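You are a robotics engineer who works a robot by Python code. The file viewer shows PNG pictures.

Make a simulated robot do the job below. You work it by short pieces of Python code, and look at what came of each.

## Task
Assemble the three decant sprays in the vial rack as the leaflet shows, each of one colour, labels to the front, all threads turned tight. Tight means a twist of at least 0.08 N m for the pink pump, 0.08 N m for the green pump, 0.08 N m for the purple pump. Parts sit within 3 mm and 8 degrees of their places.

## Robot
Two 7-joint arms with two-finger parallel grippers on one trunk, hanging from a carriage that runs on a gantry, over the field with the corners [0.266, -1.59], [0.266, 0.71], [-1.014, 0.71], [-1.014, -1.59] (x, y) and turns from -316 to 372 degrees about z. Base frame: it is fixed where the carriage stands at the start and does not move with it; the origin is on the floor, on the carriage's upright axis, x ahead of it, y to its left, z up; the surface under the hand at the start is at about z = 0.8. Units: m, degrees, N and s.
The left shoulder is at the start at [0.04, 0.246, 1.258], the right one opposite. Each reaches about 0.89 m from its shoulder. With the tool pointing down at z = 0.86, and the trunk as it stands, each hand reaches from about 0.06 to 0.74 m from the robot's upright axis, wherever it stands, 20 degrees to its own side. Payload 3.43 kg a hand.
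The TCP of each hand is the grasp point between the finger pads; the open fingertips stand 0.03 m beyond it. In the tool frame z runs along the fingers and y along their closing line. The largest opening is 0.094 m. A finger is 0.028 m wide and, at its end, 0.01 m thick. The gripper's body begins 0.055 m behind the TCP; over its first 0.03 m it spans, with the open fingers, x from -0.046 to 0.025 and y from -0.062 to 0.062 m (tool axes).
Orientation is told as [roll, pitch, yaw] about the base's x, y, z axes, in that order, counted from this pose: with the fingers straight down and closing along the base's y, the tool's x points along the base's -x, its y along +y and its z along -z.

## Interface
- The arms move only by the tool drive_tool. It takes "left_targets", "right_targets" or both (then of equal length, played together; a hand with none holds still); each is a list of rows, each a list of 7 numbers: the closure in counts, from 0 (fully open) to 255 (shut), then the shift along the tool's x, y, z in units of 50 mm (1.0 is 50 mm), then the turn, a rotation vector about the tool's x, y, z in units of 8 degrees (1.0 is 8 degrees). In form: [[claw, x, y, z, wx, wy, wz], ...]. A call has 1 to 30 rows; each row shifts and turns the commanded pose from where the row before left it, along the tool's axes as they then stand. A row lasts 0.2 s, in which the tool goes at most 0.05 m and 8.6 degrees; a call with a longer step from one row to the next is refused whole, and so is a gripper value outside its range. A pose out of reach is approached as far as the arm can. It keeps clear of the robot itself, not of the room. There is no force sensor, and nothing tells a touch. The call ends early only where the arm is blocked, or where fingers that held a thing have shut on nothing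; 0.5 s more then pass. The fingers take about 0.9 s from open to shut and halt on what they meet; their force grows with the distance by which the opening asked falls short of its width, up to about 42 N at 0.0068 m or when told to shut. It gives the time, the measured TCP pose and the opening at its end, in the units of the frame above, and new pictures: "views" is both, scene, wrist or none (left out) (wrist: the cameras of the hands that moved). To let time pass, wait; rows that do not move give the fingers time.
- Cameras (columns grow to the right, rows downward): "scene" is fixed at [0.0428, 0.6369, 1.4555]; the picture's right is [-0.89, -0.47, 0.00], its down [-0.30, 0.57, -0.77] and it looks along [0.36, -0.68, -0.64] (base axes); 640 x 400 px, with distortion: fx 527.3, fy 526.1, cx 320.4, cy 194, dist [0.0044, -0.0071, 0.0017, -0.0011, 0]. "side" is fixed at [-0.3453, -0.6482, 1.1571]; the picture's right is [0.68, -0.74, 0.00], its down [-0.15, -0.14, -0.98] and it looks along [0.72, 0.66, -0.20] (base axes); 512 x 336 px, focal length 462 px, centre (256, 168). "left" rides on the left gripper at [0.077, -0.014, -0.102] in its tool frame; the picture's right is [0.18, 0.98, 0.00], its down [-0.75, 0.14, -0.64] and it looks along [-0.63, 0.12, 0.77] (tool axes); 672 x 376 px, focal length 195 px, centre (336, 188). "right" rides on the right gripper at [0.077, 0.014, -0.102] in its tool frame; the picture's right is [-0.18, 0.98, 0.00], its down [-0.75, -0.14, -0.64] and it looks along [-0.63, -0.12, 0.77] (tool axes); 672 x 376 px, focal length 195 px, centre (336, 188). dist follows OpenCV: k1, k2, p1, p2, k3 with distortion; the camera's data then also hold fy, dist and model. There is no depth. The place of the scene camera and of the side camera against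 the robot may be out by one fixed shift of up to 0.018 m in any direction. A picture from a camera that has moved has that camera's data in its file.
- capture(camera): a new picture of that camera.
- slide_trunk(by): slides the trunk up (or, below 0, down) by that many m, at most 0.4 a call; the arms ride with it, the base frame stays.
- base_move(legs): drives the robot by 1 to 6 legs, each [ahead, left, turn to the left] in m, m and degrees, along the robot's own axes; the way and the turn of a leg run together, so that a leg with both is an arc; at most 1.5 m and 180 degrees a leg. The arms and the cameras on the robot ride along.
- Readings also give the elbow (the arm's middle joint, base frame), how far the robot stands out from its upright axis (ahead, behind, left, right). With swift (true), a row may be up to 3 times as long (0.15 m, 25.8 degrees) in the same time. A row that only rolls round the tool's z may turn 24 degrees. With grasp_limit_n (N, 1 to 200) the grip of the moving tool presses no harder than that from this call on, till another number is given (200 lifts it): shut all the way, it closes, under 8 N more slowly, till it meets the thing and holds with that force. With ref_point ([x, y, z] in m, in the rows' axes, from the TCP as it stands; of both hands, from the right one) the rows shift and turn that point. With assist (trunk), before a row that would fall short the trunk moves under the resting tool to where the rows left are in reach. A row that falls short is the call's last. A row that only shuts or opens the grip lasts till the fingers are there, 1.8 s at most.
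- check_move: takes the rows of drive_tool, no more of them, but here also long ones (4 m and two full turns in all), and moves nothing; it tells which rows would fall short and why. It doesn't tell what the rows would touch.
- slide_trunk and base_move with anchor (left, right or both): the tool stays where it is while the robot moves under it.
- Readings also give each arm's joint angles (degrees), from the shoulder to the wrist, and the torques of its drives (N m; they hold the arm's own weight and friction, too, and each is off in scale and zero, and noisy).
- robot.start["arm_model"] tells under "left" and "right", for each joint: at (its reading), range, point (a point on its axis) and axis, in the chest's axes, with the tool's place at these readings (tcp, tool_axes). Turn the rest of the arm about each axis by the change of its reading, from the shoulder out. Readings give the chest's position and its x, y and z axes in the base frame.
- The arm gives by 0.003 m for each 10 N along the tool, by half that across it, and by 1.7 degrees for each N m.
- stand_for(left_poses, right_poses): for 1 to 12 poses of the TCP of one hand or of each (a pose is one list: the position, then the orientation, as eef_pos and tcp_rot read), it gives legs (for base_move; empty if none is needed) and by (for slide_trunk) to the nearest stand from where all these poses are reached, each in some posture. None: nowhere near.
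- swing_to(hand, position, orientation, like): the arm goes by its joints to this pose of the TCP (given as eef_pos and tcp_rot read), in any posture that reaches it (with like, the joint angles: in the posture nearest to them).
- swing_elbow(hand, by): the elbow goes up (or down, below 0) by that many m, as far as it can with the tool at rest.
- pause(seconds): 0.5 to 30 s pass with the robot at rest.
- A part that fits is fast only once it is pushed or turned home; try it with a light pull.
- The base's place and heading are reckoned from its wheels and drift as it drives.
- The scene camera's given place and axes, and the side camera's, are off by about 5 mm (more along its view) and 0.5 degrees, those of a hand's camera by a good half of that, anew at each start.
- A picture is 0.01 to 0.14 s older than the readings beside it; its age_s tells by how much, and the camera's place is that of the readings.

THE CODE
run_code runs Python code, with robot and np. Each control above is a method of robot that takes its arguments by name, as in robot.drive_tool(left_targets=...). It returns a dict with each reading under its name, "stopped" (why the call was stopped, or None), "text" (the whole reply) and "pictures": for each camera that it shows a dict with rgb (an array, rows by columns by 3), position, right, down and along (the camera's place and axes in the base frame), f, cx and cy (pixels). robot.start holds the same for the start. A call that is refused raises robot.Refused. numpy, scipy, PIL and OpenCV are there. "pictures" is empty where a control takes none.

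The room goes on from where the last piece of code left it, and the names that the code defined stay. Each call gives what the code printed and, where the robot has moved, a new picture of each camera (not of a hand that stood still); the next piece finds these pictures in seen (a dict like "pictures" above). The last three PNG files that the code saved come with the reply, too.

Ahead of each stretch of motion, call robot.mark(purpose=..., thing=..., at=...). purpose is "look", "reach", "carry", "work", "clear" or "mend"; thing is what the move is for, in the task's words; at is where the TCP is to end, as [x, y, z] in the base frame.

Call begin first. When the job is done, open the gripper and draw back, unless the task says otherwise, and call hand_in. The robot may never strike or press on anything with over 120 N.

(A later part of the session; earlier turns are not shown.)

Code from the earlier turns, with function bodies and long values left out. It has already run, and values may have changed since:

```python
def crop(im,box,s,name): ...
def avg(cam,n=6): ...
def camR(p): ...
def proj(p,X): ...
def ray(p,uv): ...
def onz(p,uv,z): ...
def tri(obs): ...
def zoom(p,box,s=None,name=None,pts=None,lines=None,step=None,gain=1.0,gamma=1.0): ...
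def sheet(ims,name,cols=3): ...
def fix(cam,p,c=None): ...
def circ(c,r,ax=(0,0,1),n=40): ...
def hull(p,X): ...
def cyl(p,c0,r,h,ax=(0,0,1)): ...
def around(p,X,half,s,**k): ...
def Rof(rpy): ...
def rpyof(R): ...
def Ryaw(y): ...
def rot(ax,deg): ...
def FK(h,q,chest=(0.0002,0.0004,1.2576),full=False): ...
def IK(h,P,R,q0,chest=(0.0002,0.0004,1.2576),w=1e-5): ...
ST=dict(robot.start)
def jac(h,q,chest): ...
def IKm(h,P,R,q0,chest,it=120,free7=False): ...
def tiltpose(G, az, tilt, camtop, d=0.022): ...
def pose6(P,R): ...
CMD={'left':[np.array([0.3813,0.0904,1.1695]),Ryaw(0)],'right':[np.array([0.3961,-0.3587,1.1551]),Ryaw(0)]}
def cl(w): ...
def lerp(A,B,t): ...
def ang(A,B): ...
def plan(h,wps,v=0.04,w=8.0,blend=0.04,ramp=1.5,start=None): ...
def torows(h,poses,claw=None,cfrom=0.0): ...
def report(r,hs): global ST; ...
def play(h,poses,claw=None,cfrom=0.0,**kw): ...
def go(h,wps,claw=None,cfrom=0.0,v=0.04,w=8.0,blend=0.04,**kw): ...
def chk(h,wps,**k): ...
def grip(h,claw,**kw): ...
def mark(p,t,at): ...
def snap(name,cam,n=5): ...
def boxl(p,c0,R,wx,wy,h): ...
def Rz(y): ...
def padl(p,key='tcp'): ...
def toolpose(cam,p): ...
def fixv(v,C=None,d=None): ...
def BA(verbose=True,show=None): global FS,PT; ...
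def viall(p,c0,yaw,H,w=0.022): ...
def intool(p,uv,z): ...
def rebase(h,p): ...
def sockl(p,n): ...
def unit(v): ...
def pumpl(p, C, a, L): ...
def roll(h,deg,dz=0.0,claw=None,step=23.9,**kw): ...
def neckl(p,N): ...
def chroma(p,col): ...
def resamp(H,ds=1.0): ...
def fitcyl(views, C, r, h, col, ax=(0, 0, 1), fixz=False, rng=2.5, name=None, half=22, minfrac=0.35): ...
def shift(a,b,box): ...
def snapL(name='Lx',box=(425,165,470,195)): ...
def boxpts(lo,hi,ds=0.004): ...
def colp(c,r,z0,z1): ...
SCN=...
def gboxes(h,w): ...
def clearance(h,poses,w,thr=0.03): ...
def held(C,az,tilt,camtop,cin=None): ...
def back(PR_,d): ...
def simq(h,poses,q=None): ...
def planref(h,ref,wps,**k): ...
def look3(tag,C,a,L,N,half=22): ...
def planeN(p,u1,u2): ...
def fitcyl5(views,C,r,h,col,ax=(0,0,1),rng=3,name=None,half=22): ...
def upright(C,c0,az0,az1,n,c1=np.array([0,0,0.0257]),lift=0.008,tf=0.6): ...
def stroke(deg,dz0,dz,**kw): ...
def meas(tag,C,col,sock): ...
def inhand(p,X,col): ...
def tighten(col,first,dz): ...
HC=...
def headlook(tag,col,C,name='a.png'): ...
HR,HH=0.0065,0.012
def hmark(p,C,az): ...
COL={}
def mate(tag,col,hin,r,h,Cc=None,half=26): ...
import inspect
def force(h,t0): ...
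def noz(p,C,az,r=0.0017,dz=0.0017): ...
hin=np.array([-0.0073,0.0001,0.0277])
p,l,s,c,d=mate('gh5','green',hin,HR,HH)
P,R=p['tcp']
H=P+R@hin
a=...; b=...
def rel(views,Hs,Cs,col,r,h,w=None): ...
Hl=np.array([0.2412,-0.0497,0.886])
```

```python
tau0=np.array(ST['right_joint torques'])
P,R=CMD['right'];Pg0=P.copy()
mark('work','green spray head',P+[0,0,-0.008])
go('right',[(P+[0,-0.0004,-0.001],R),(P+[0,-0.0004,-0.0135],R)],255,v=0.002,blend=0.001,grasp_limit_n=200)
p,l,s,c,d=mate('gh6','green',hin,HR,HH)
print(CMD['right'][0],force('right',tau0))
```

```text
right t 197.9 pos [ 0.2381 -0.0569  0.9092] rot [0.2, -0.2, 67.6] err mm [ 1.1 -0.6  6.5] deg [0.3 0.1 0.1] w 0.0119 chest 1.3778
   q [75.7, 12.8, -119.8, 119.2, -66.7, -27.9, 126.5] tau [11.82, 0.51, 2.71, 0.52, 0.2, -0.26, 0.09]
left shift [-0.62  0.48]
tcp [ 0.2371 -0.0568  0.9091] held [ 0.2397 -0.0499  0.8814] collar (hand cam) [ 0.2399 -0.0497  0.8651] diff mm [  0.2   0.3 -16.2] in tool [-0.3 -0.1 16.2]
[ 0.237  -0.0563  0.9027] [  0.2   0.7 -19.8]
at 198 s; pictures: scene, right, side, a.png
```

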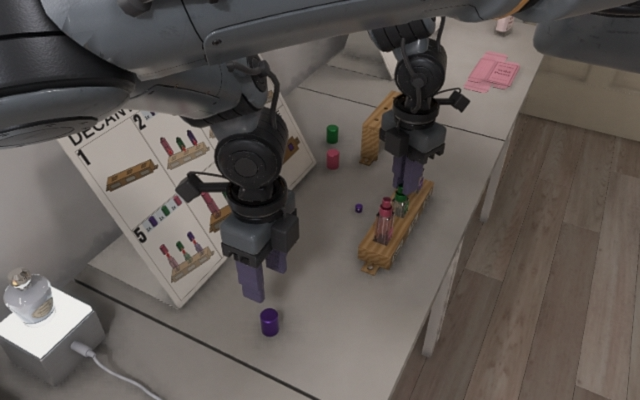

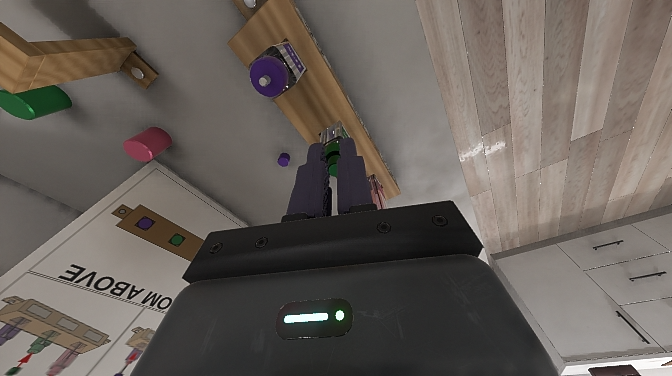

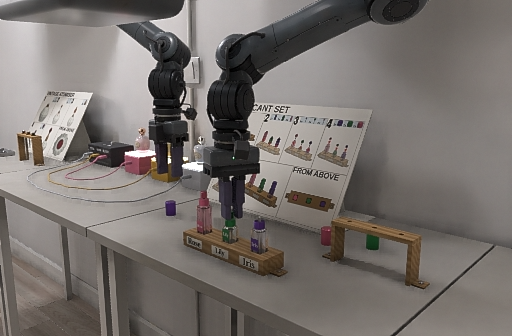

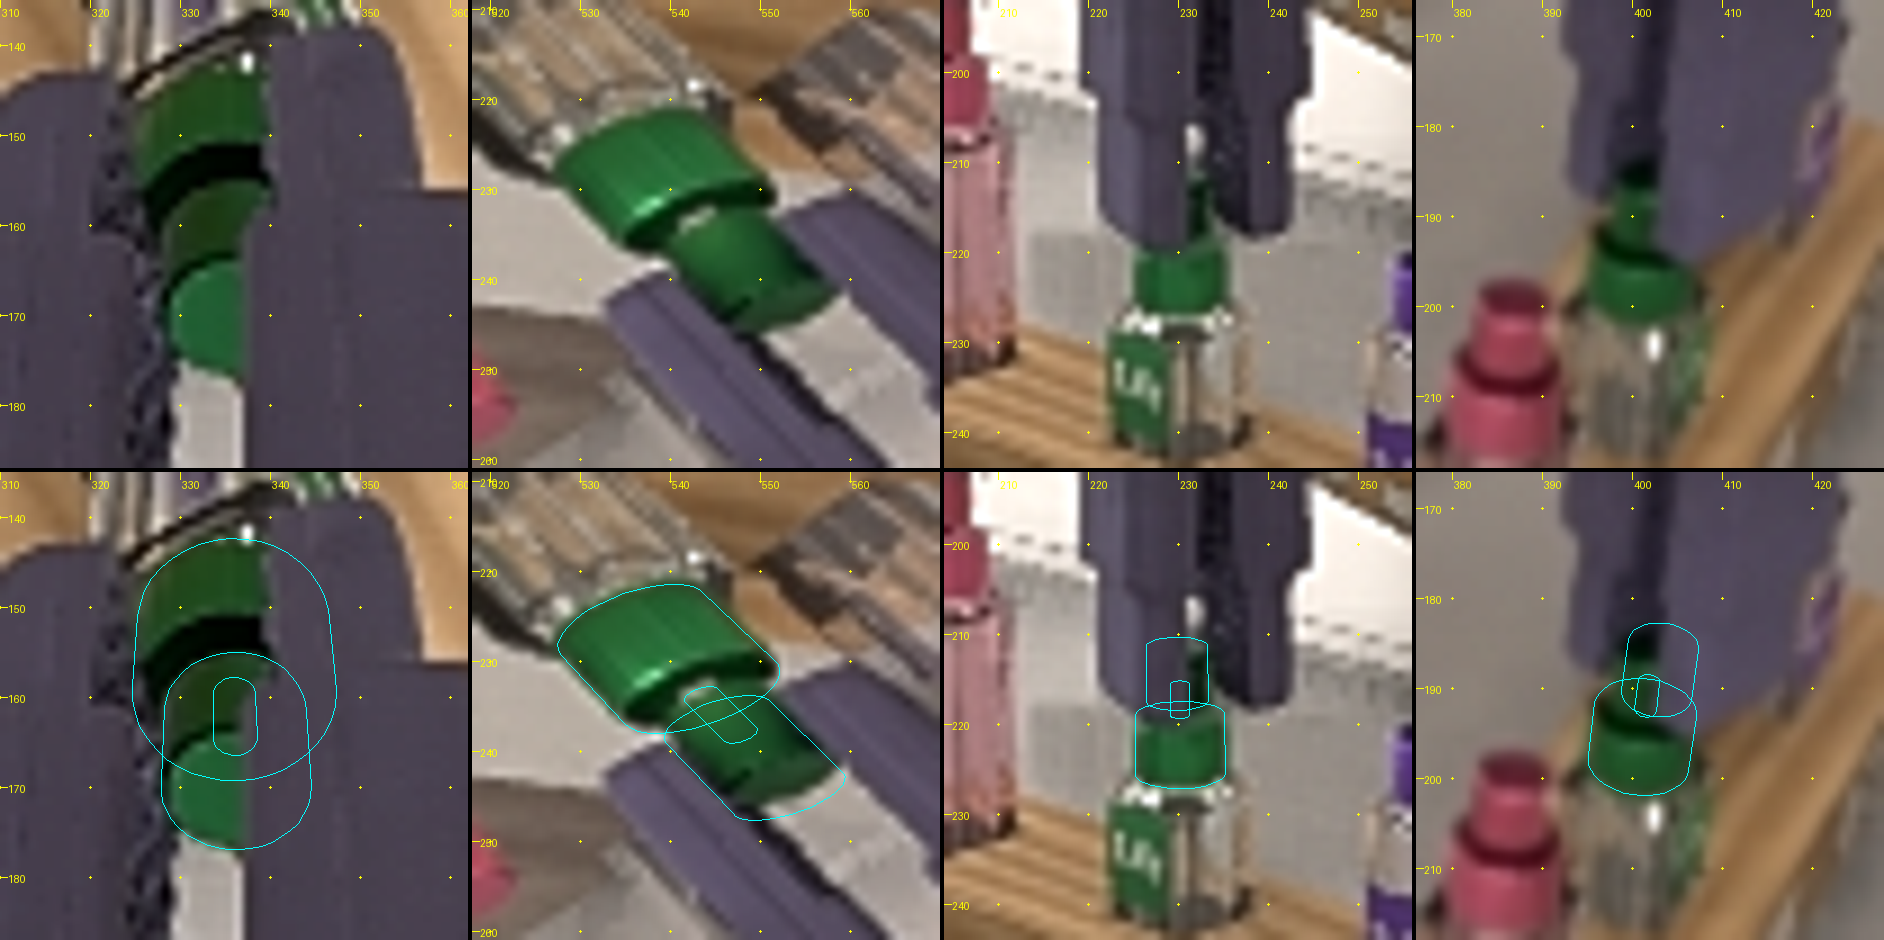

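```python
l6,s6,p6=l,s,p
P,R=p['tcp'];H=P+R@hin
x=rel([p,l],[H,COL['green']+[0,0,0.015]],[H+d,COL['green']],'green',HR,HH)
P,R=CMD['right']
mark('work','green spray head',[P[0],P[1],0.9125])
go('right',[([P[0],P[1],0.9125],R)],255,v=0.005)
p=snap('gh7','right',8);l=snapL();s=snap('sdx','side')
print(p['tcp'][0],force('right',tau0))
X=COL['green']+[0,0,0.004]
sheet([around(q,X,26,12,gain=1.6) for q in (l6,s6,p6,l,s,p)],'b.png',3)
```

```text
collar - held mm [  0.3  -0.6 -14.9] res px [-0.13  0.01 -0.12  0.11]
right t 199.1 pos [ 0.2371 -0.0569  0.9137] rot [0.1, 0.0, 67.7] err mm [ 0.1 -0.6  1.2] deg [0.  0.1 0.2] w 0.0119 chest 1.3774
   q [76.0, 12.8, -119.5, 119.8, -67.5, -27.6, 127.3] tau [16.12, -0.82, 7.53, 3.66, -0.1, 0.1, 0.1]
left shift [-0.52  0.37]
[ 0.2364 -0.0571  0.9127] [-0.3  0.3  2.8]
at 199 s; pictures: scene, right, side, b.png
```

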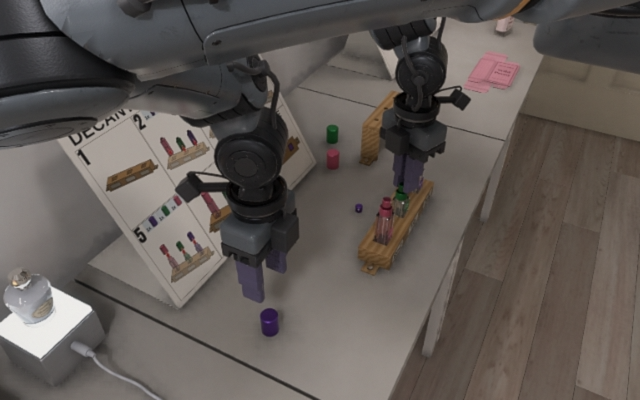

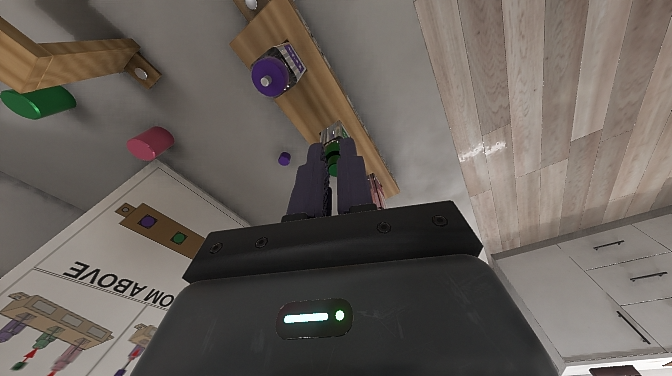

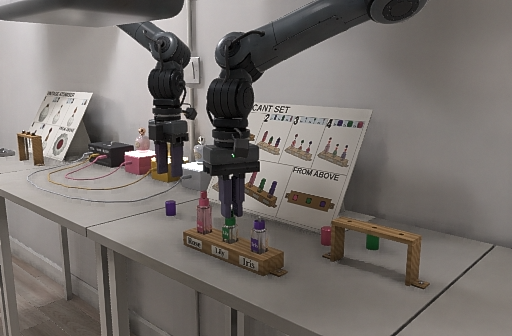

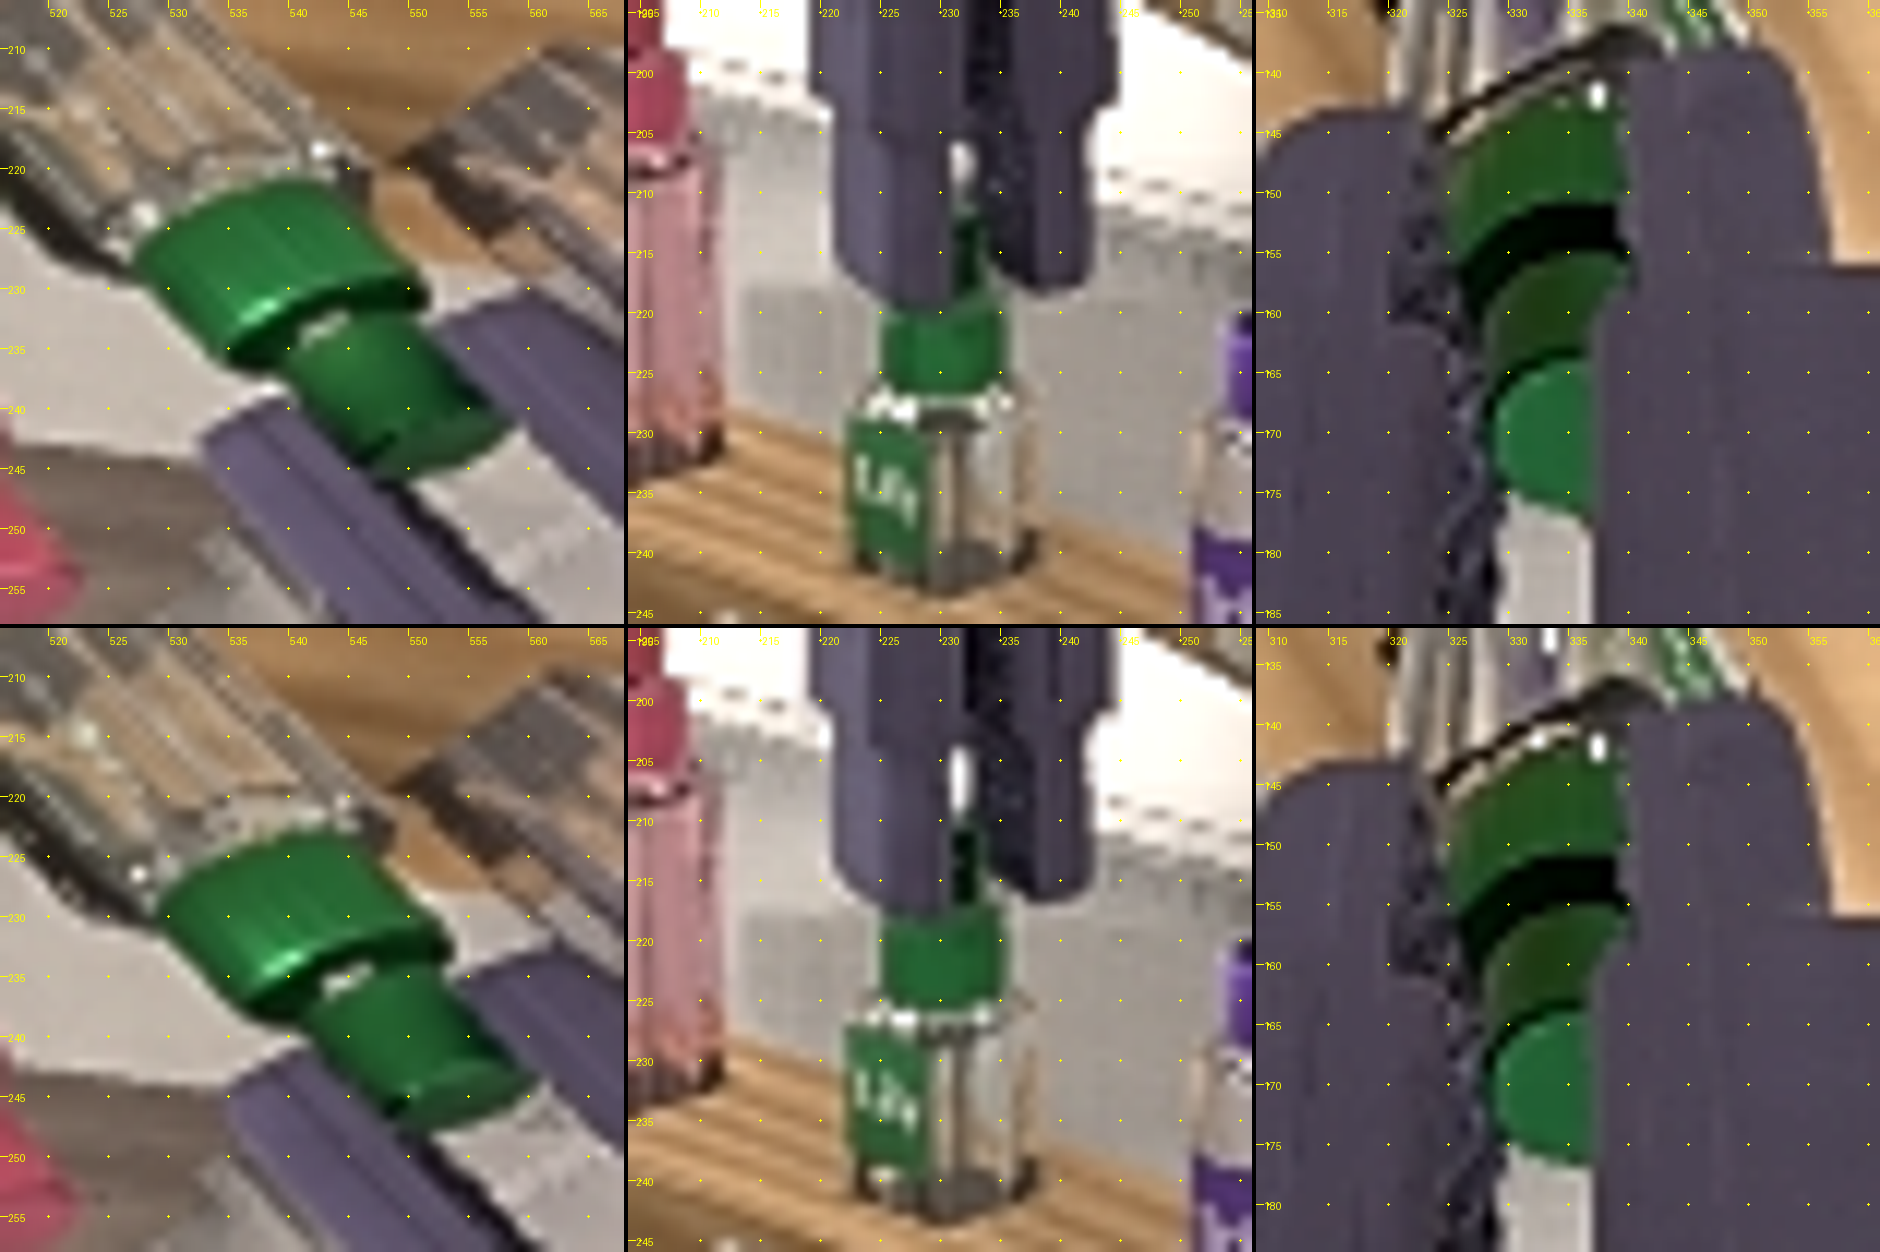

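```python
P,R=CMD['right']
mark('work','green spray head',[P[0],P[1],0.9085])
go('right',[([P[0],P[1],0.9085],R)],255,v=0.004)
P,R=CMD['right']
mark('clear','green spray head',[P[0],P[1],0.95])
grip('right',cl(0.028))
p,C=headlook('gh8','green',COL['green']+[-0.001,0,0.0155])
l=snapL();s=snap('sdx','side',10);c=snap('scx','scene',10)
Cp=fitcyl([l],HC['purple'],HR,HH,'purple',fixz=True);print(Cp,fitcyl([p],HC['purple'],HR,HH,'purple',fixz=True))
Cg=COL['green']+[0,0,0.0148]
sheet([around(l,Cp,12,20,gain=1.8),around(l,Cp,12,20,gain=1.8,lines=[noz(l,Cp,106,dz=0.0028),cyl(l,Cp-[0,0,HH/2],HR,HH)]),around(s,Cg,12,20,gain=2.2),around(s,Cg,12,20,gain=2.2,lines=[noz(s,Cg,178.5,dz=0.0028),cyl(s,Cg-[0,0,HH/2],HR,HH)])],'b.png',4)
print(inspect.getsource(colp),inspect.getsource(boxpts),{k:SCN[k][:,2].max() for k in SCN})
```

```text
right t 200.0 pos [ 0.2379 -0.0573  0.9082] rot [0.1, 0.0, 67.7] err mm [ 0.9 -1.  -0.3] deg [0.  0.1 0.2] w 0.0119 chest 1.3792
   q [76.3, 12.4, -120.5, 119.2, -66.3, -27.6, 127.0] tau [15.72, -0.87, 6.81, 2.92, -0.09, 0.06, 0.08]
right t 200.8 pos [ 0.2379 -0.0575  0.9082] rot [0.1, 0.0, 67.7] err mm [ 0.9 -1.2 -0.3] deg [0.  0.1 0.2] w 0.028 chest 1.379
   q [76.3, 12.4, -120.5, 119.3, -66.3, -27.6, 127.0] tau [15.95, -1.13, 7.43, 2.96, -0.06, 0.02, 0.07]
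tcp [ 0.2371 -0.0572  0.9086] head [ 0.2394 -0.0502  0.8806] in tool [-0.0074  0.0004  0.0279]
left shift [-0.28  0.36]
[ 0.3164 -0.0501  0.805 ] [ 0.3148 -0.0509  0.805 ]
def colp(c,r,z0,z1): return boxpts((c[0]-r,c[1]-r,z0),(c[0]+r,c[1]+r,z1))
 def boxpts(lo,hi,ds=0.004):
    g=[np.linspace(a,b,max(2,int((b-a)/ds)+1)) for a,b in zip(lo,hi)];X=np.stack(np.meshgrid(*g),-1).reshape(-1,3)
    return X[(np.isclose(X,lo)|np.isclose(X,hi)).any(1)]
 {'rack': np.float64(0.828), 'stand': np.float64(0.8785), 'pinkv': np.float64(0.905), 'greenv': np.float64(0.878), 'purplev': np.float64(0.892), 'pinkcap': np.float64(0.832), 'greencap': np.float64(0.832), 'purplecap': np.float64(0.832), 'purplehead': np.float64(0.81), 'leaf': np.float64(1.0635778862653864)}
at 201 s; pictures: scene, right, side, a.png, b.png
```

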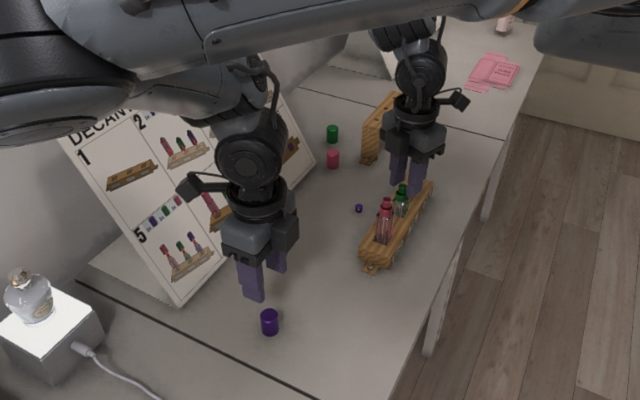

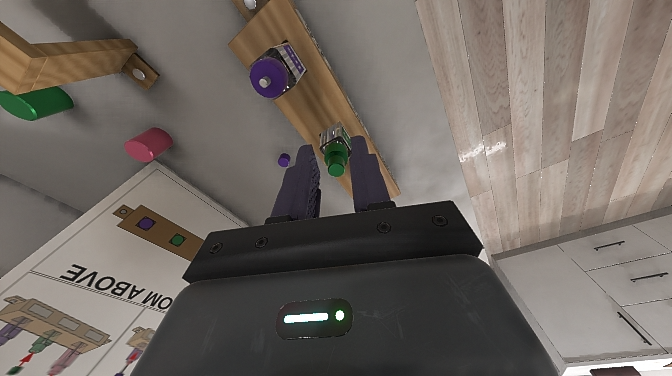

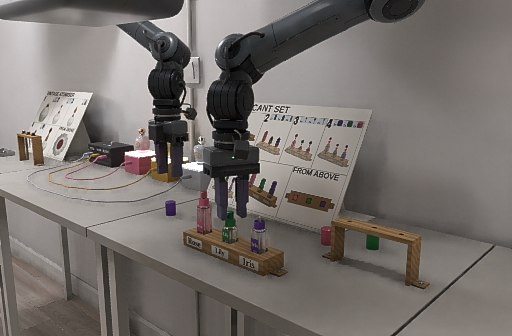

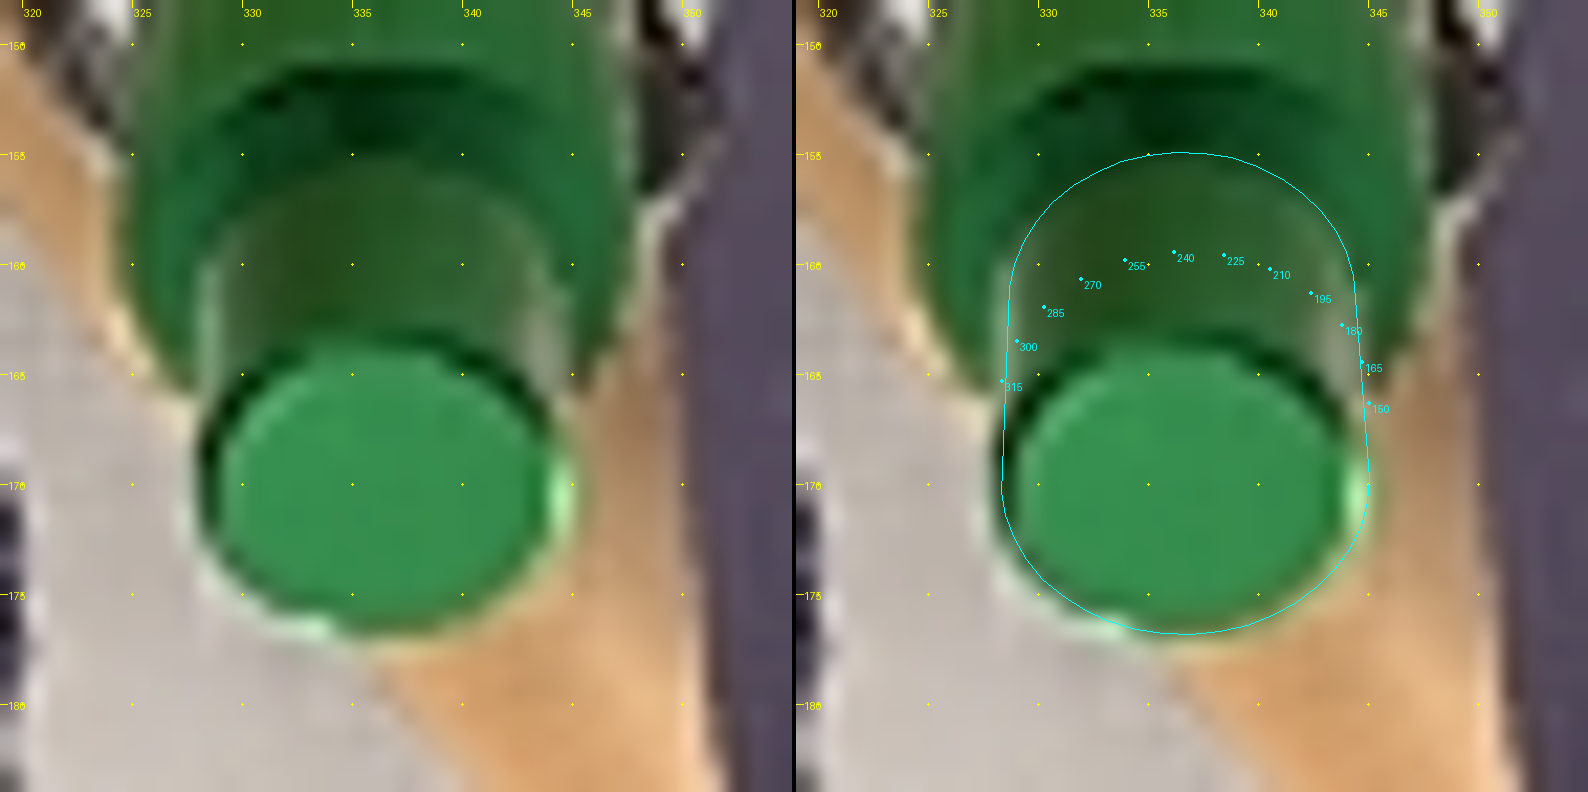

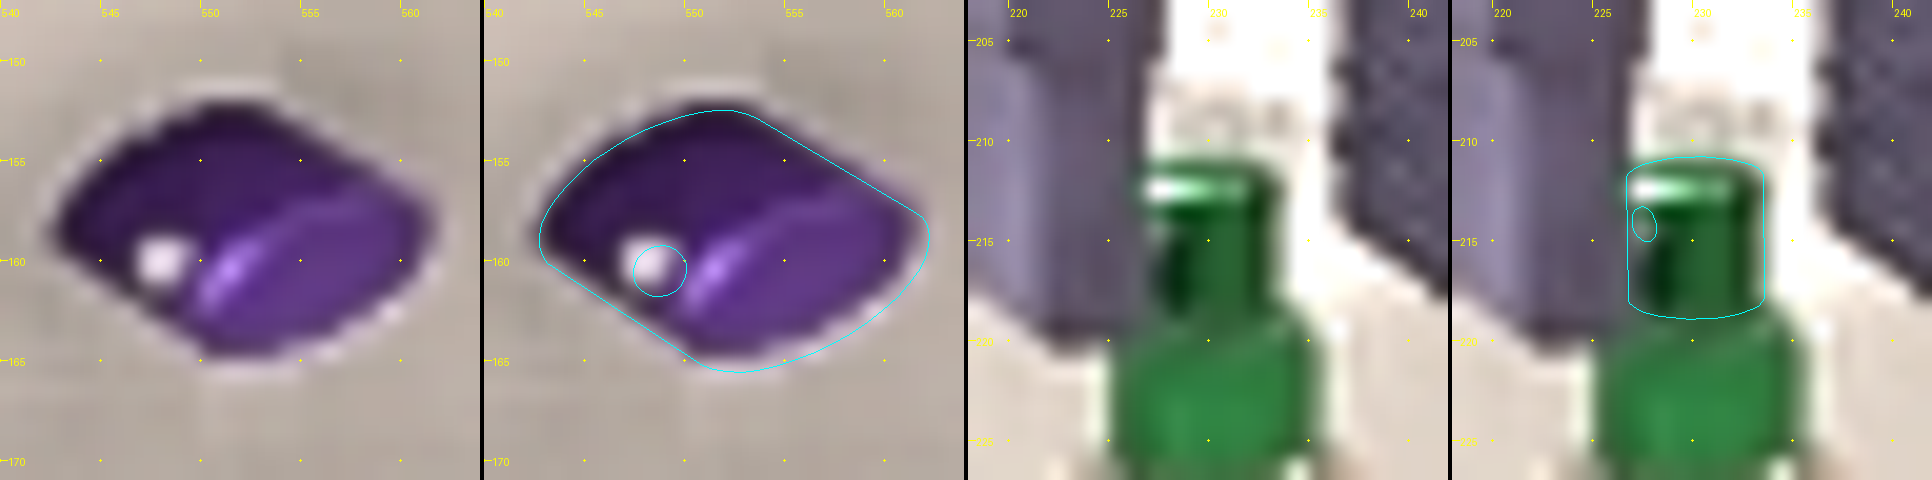

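```python
for col in('pink','green'): SCN[col+'h']=colp(COL[col],0.0065,COL[col][2]+0.008,COL[col][2]+0.021)
P,R=CMD['right']
for yw in (150,165,180):
    R1=Ryaw(yw)
    wp=[([P[0],P[1],0.945],R),([0.3158,-0.0505,0.925],Ryaw(yw-15)),([0.3158,-0.0505,0.850],R1),([0.3158,-0.0505,0.8325],R1)]
    ps=plan('right',wp,blend=0.02);clearance('right',ps,0.028);q=simq('right',ps)
    R2=Ryaw(yw+72.5);T=COL['purple']+[0,0,0.0148+0.027]
    ps=plan('right',[([0.3158,-0.0505,0.93],R1),([T[0],T[1],0.955],R2),(T,R2)],blend=0.02,start=ps[-1]);clearance('right',ps,0.013);simq('right',ps,q)
```

```text
13 rows; clearance mm {'table': (3.5, 'tip+', 12), 'rack': (17.3, 'fing+', 12), 'greenv': (17.1, 'tip-', 0), 'purplev': (24.0, 'body', 12), 'purplehead': (5.7, 'tip-', 12), 'greenh': (9.9, 'tip-', 0)}
q [  71.   12. -122.   97.  -56.  -23.   24.] margins [18, 19, 21, 22, 23, 23, 24, 24, 24, 24, 23, 23, 25]
13 rows; clearance mm {'table': (20.5, 'tip+', 0), 'rack': (25.4, 'tip+', 0), 'purplev': (0.0, 'tip+', 12), 'purplehead': (9.5, 'tip+', 0), 'greenh': (24.7, 'bulge', 0)}
q [  81.   24. -126.  127.  -62.  -29.  -34.] margins [25, 21, 19, 21, 22, 23, 22, 20, 18, 16, 14, 14, 17]
15 rows; clearance mm {'table': (3.5, 'tip+', 14), 'rack': (23.6, 'fing+', 14), 'greenv': (17.1, 'tip-', 0), 'purplev': (23.9, 'body', 14), 'purplehead': (6.4, 'tip+', 14), 'greenh': (9.8, 'tip-', 0)}
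q [  71.   12. -122.   97.  -56.  -23.    9.] margins [18, 19, 21, 22, 23, 23, 23, 24, 24, 24, 24, 24, 23, 23, 25]
13 rows; clearance mm {'table': (20.5, 'tip+', 0), 'rack': (28.3, 'tip+', 0), 'purplev': (0.0, 'tip+', 12), 'purplehead': (9.5, 'tip+', 0), 'greenh': (24.8, 'bulge', 0)}
q [  81.   24. -126.  127.  -62.  -29.  -49.] margins [25, 21, 19, 21, 22, 23, 22, 20, 18, 16, 14, 14, 17]
17 rows; clearance mm {'table': (3.5, 'tip+', 16), 'greenv': (17.0, 'tip-', 0), 'purplehead': (7.4, 'tip+', 16), 'greenh': (9.8, 'tip-', 0)}
q [  71.   12. -122.   97.  -56.  -23.   -6.] margins [18, 19, 21, 22, 22, 23, 23, 23, 24, 24, 24, 24, 24, 24, 23, 23, 25]
13 rows; clearance mm {'table': (20.5, 'tip+', 0), 'purplev': (0.0, 'tip+', 12), 'purplehead': (9.5, 'tip+', 0), 'greenh': (27.2, 'bulge', 0)}
q [  81.   24. -126.  127.  -62.  -29.  -64.] margins [25, 21, 19, 21, 22, 23, 22, 20, 18, 16, 14, 14, 17]
at 201 s; pictures: none, as the robot has not moved
```

```python
R1=Ryaw(165)
wp=[([P[0],P[1],0.945],R),([0.3155,-0.0503,0.925],Ryaw(150)),([0.3155,-0.0503,0.855],R1),([0.3155,-0.0503,0.833],R1)]
ps=plan('right',wp,blend=0.02,ramp=2.5)
mark('reach','purple spray head',wp[-1][0])
play('right',ps,cl(0.028))
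p,C=headlook('uh1','purple',Cp)
```

```text
right t 204.5 pos [ 0.3158 -0.0503  0.8339] rot [0.0, 0.0, 165.0] err mm [0.3 0.  0.9] deg [ 0.  0. -0.] w 0.028 chest 1.3782
   q [74.9, 9.1, -127.6, 98.1, -52.0, -20.0, 12.1] tau [17.64, -0.5, 7.34, 1.95, 0.07, -0.14, 0.02]
tcp [ 0.3154 -0.0505  0.8332] head [ 0.3175 -0.0507  0.805 ] in tool [ 0.0021 -0.0004  0.0282]
at 204 s; pictures: scene, right, side, a.png
```

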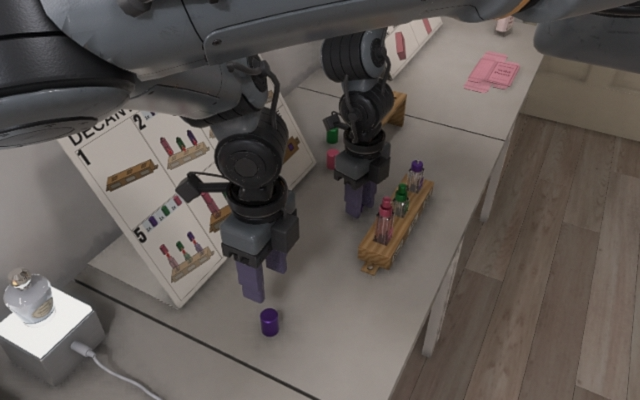

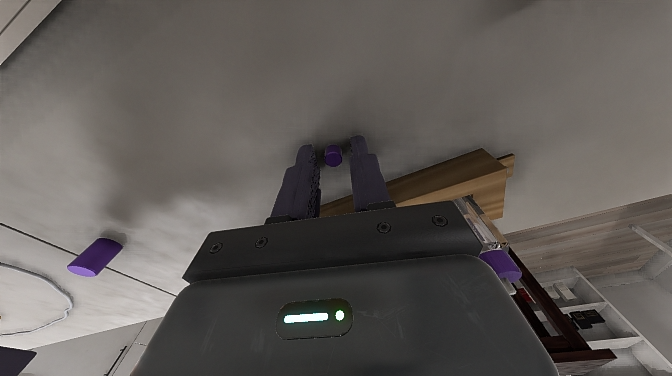

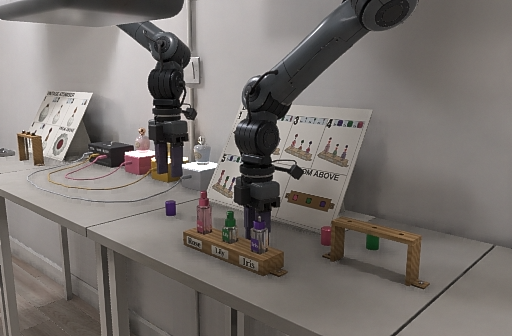

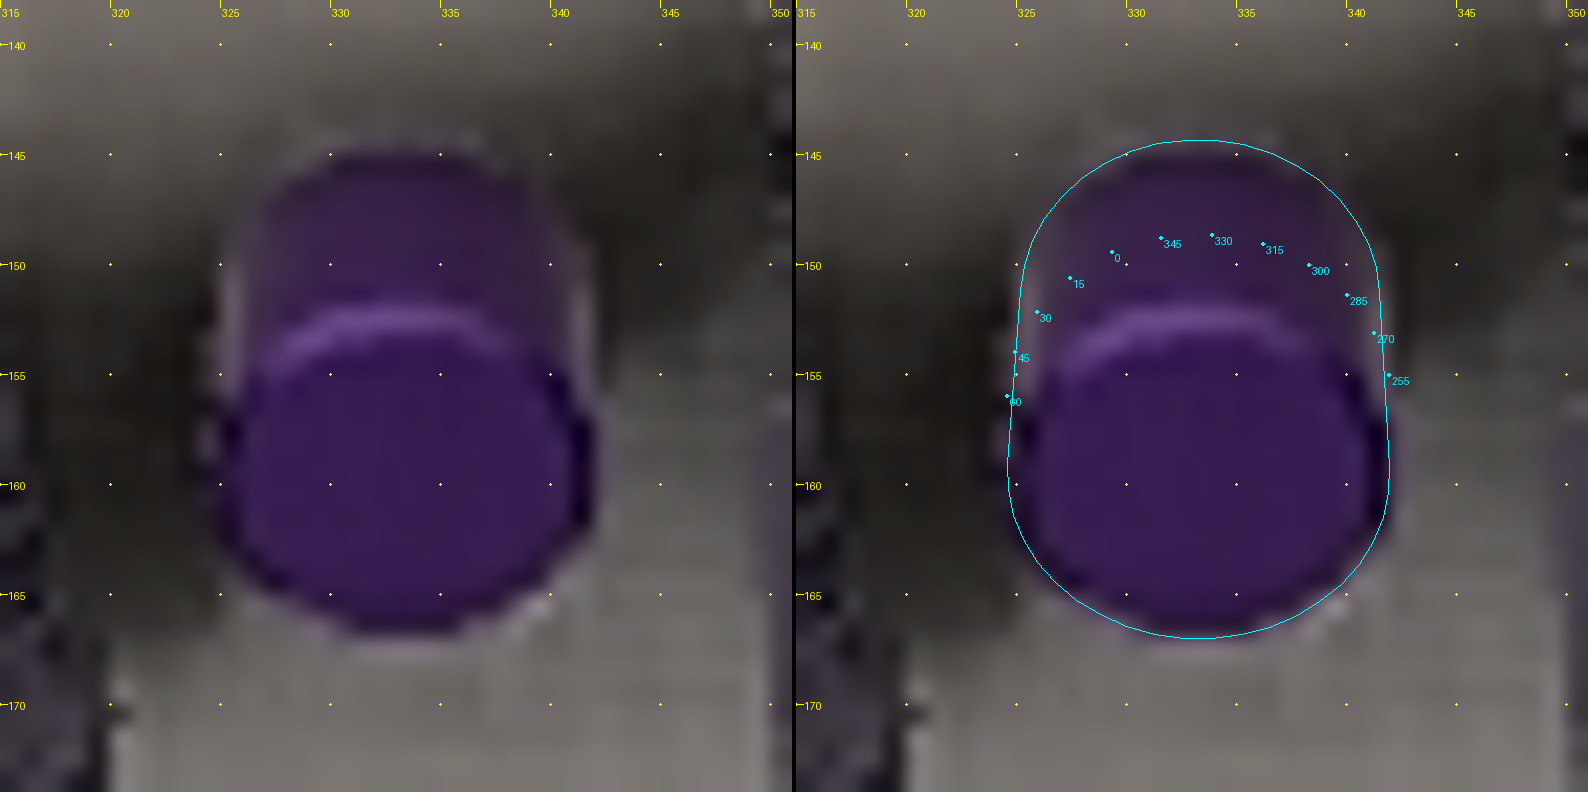

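```python
P,R=CMD['right'];P1=P+[0.0005,0,-0.0013]
play('right',[(P1,R),(P1,R)],255,grasp_limit_n=30)
p,C=headlook('uh2','purple',C)
P,R=p['tcp'];hin=R.T@(C-P)
```

```text
right t 205.4 pos [ 0.3164 -0.0501  0.8315] rot [0.0, 0.0, 165.0] err mm [ 0.4  0.2 -0.2] deg [ 0.  0. -0.] w 0.0128 chest 1.3782
   q [74.8, 9.0, -127.7, 97.7, -51.9, -19.8, 12.0] tau [17.76, -0.79, 7.19, 2.22, -0.04, -0.12, 0.08]
tcp [ 0.3161 -0.0504  0.8314] head [ 0.3168 -0.051   0.805 ] in tool [0.0008 0.0004 0.0264]
at 205 s; pictures: scene, right, side, a.png
```

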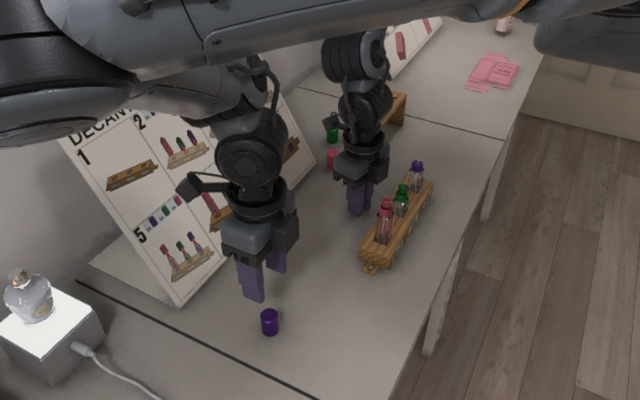

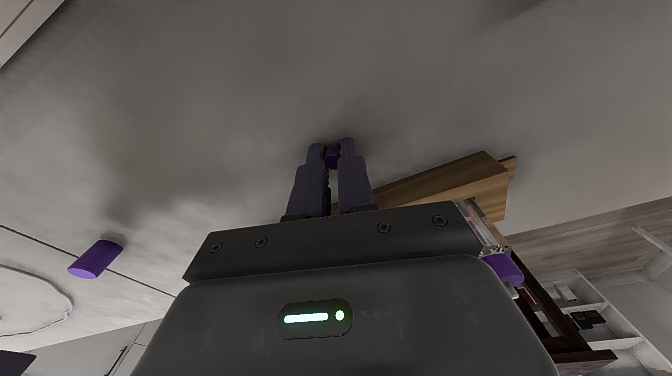

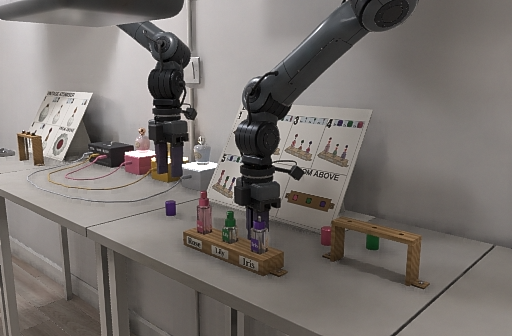

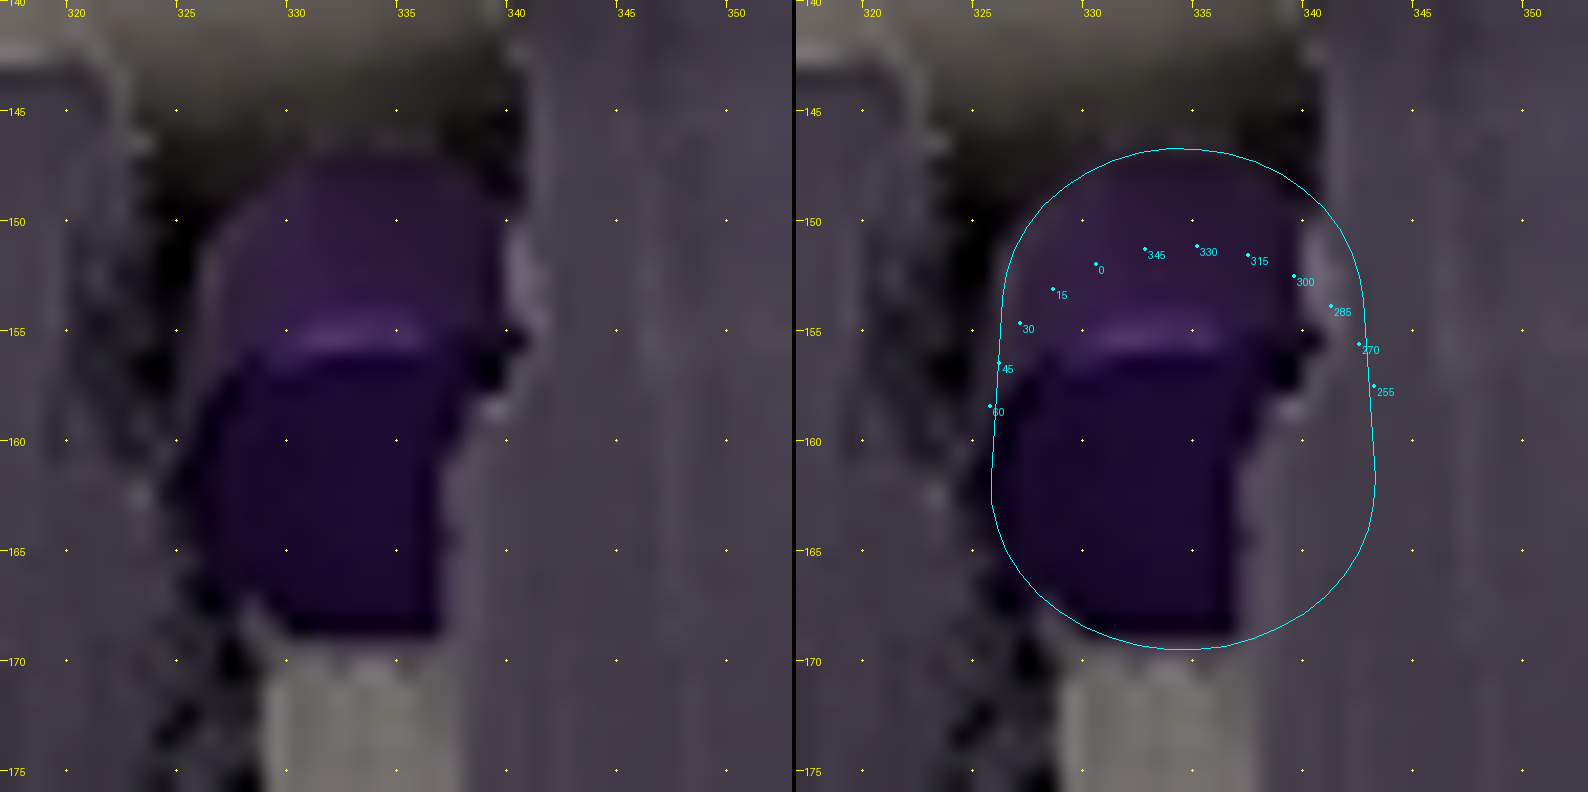

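```python
hin=np.array([0.0009,-0.0002,0.0264]);SCN.pop('purplehead',None)
P0,R0=CMD['right'];R2=Ryaw(237.5);T=COL['purple']+[-0.0008,0,0.024]-R2@hin
ps=plan('right',[([P0[0],P0[1],0.935],Ryaw(180)),([T[0],T[1],0.958],R2),(T,R2)],blend=0.022,ramp=2.2);clearance('right',ps,0.013)
mark('carry','purple spray head',T-[0,0,0.0092])
play('right',ps,255)
p,l,s,c,d=mate('uh3','purple',hin,HR,HH)
P,R=p['tcp'];H=P+R@hin
x=rel([p,l,s],[H,H,H],[H+d,COL['purple'],COL['purple']],'purple',HR,HH)
```

```text
12 rows; clearance mm {'table': (15.6, 'tip+', 0), 'rack': (28.0, 'fing+', 0), 'greenv': (26.4, 'bulge', 0), 'purplev': (6.5, 'tip+', 11), 'greenh': (21.9, 'bulge', 0)}
right t 208.3 pos [ 0.2399 -0.1272  0.9284] rot [-0.1, 0.0, -122.6] err mm [-0.1 -2.6 -0.1] deg [ 0.1  0.1 -0.1] w 0.0122 chest 1.3779
   q [83.7, 23.4, -126.8, 128.7, -60.8, -28.1, -47.7] tau [16.13, 0.36, 6.49, 3.4, -0.11, -0.16, 0.08]
left shift [-0.06  0.41]
tcp [ 0.2401 -0.1271  0.9284] held [ 0.2404 -0.1262  0.902 ] collar (hand cam) [ 0.2403 -0.1252  0.8781] diff mm [ -0.1   1.  -23.8] in tool [ 0.8 -0.6 23.8]
collar - held mm [  0.9   2.6 -21.3] res px [ 0.98 -0.21 -0.48  0.67 -0.92 -0.1 ]
at 208 s; pictures: scene, right, side, a.png
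```

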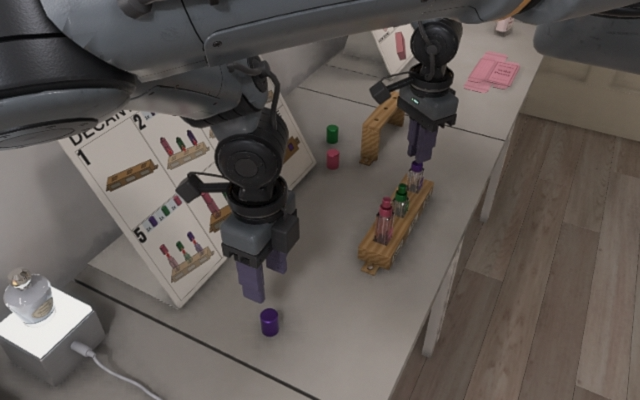

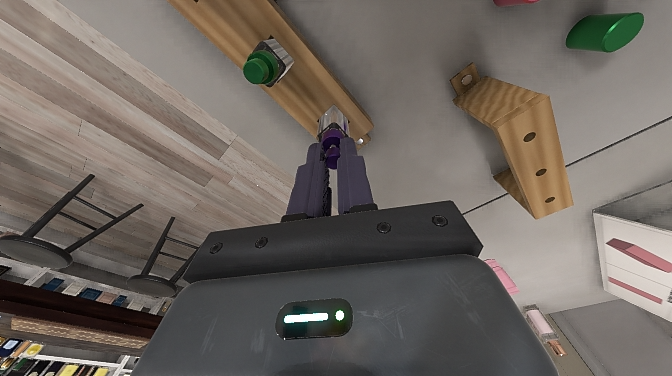

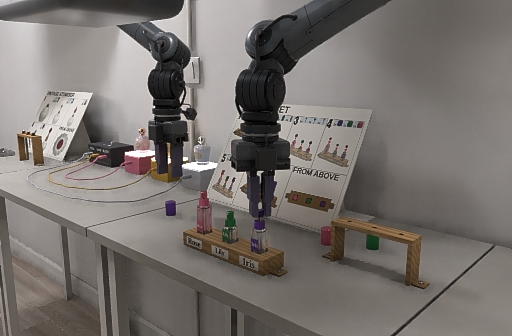

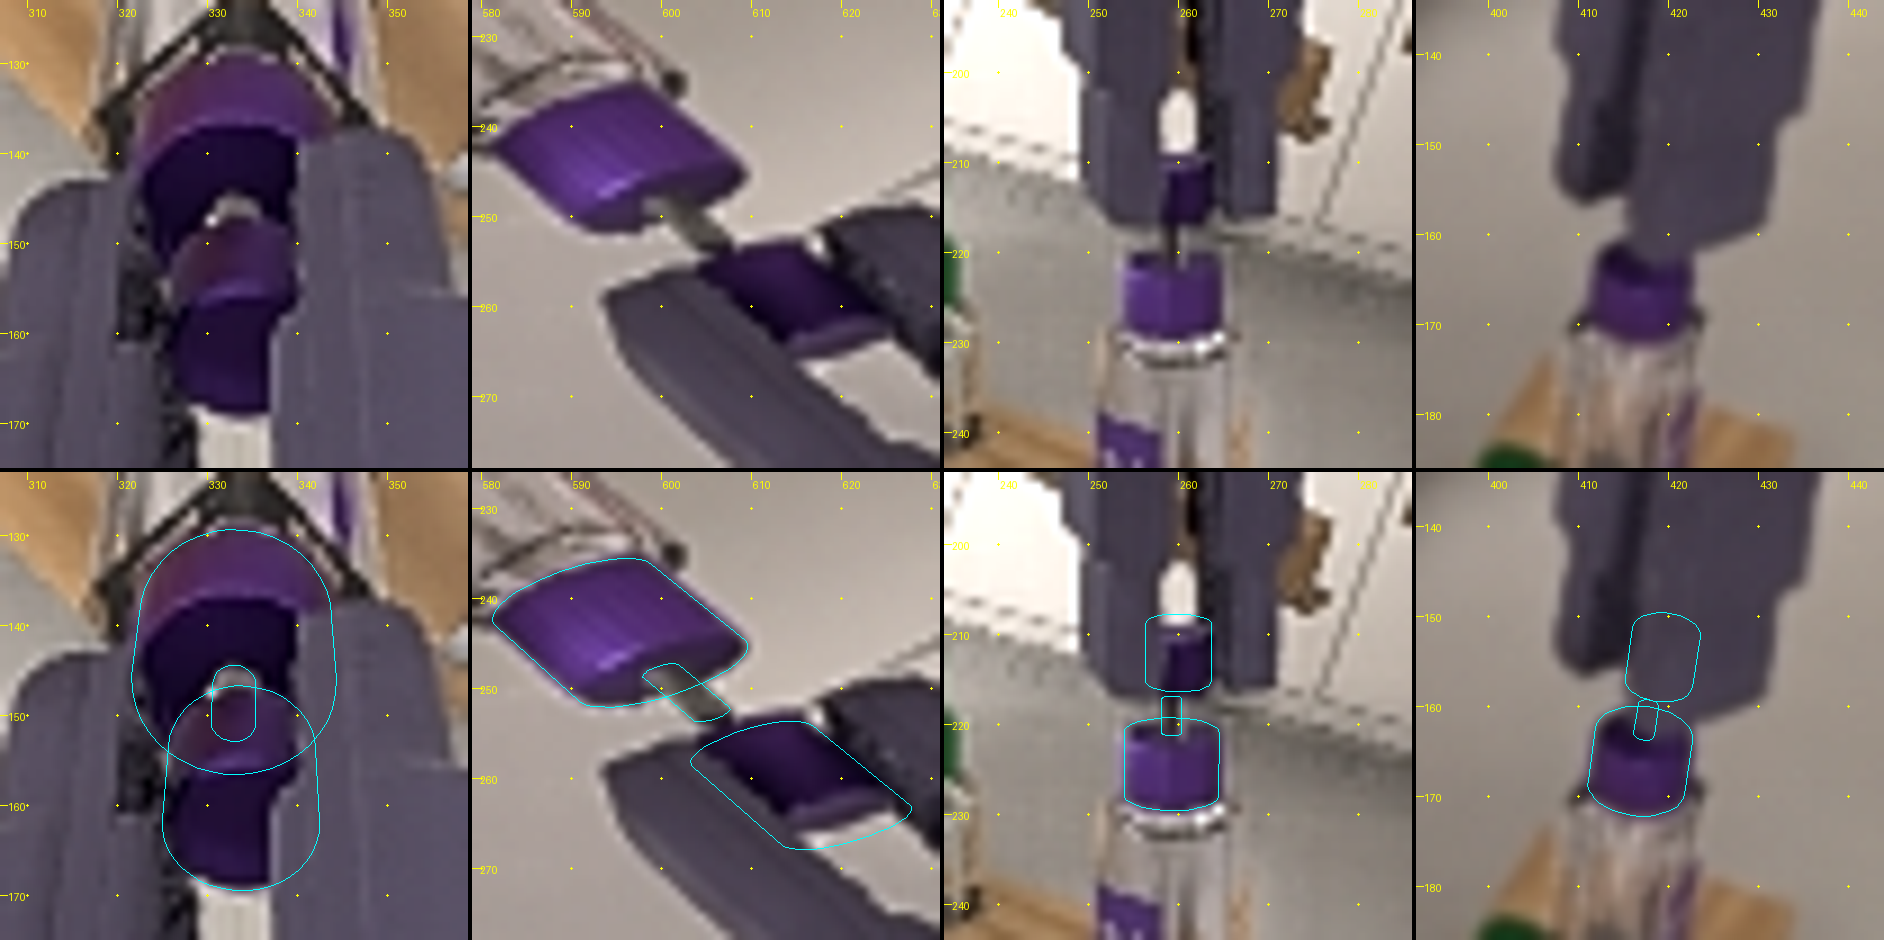

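```python
ims=[]
Cl=fitcyl([l],COL['purple'],0.0096,0.013,'purple',fixz=True);Cs=fitcyl([s],COL['purple'],0.0096,0.013,'purple',fixz=True)
for q,Cq in ((l,Cl),(s,Cs)):
    for dd in ((0.0003,0.0013,-0.023),(0.0006,0.0017,-0.022),(0.001,0.0022,-0.021)):
        H2=Cq-dd;ims.append(around(q,Cq+[0,0,0.015],22,14,gain=1.8,lines=[cyl(q,H2-[0,0,HH/2],HR,HH)]+pumpl(q,Cq,(0,0,-1),0.05)[:2]))
sheet(ims,'a.png',3)
```

```text
at 208 s; pictures: a.png
```

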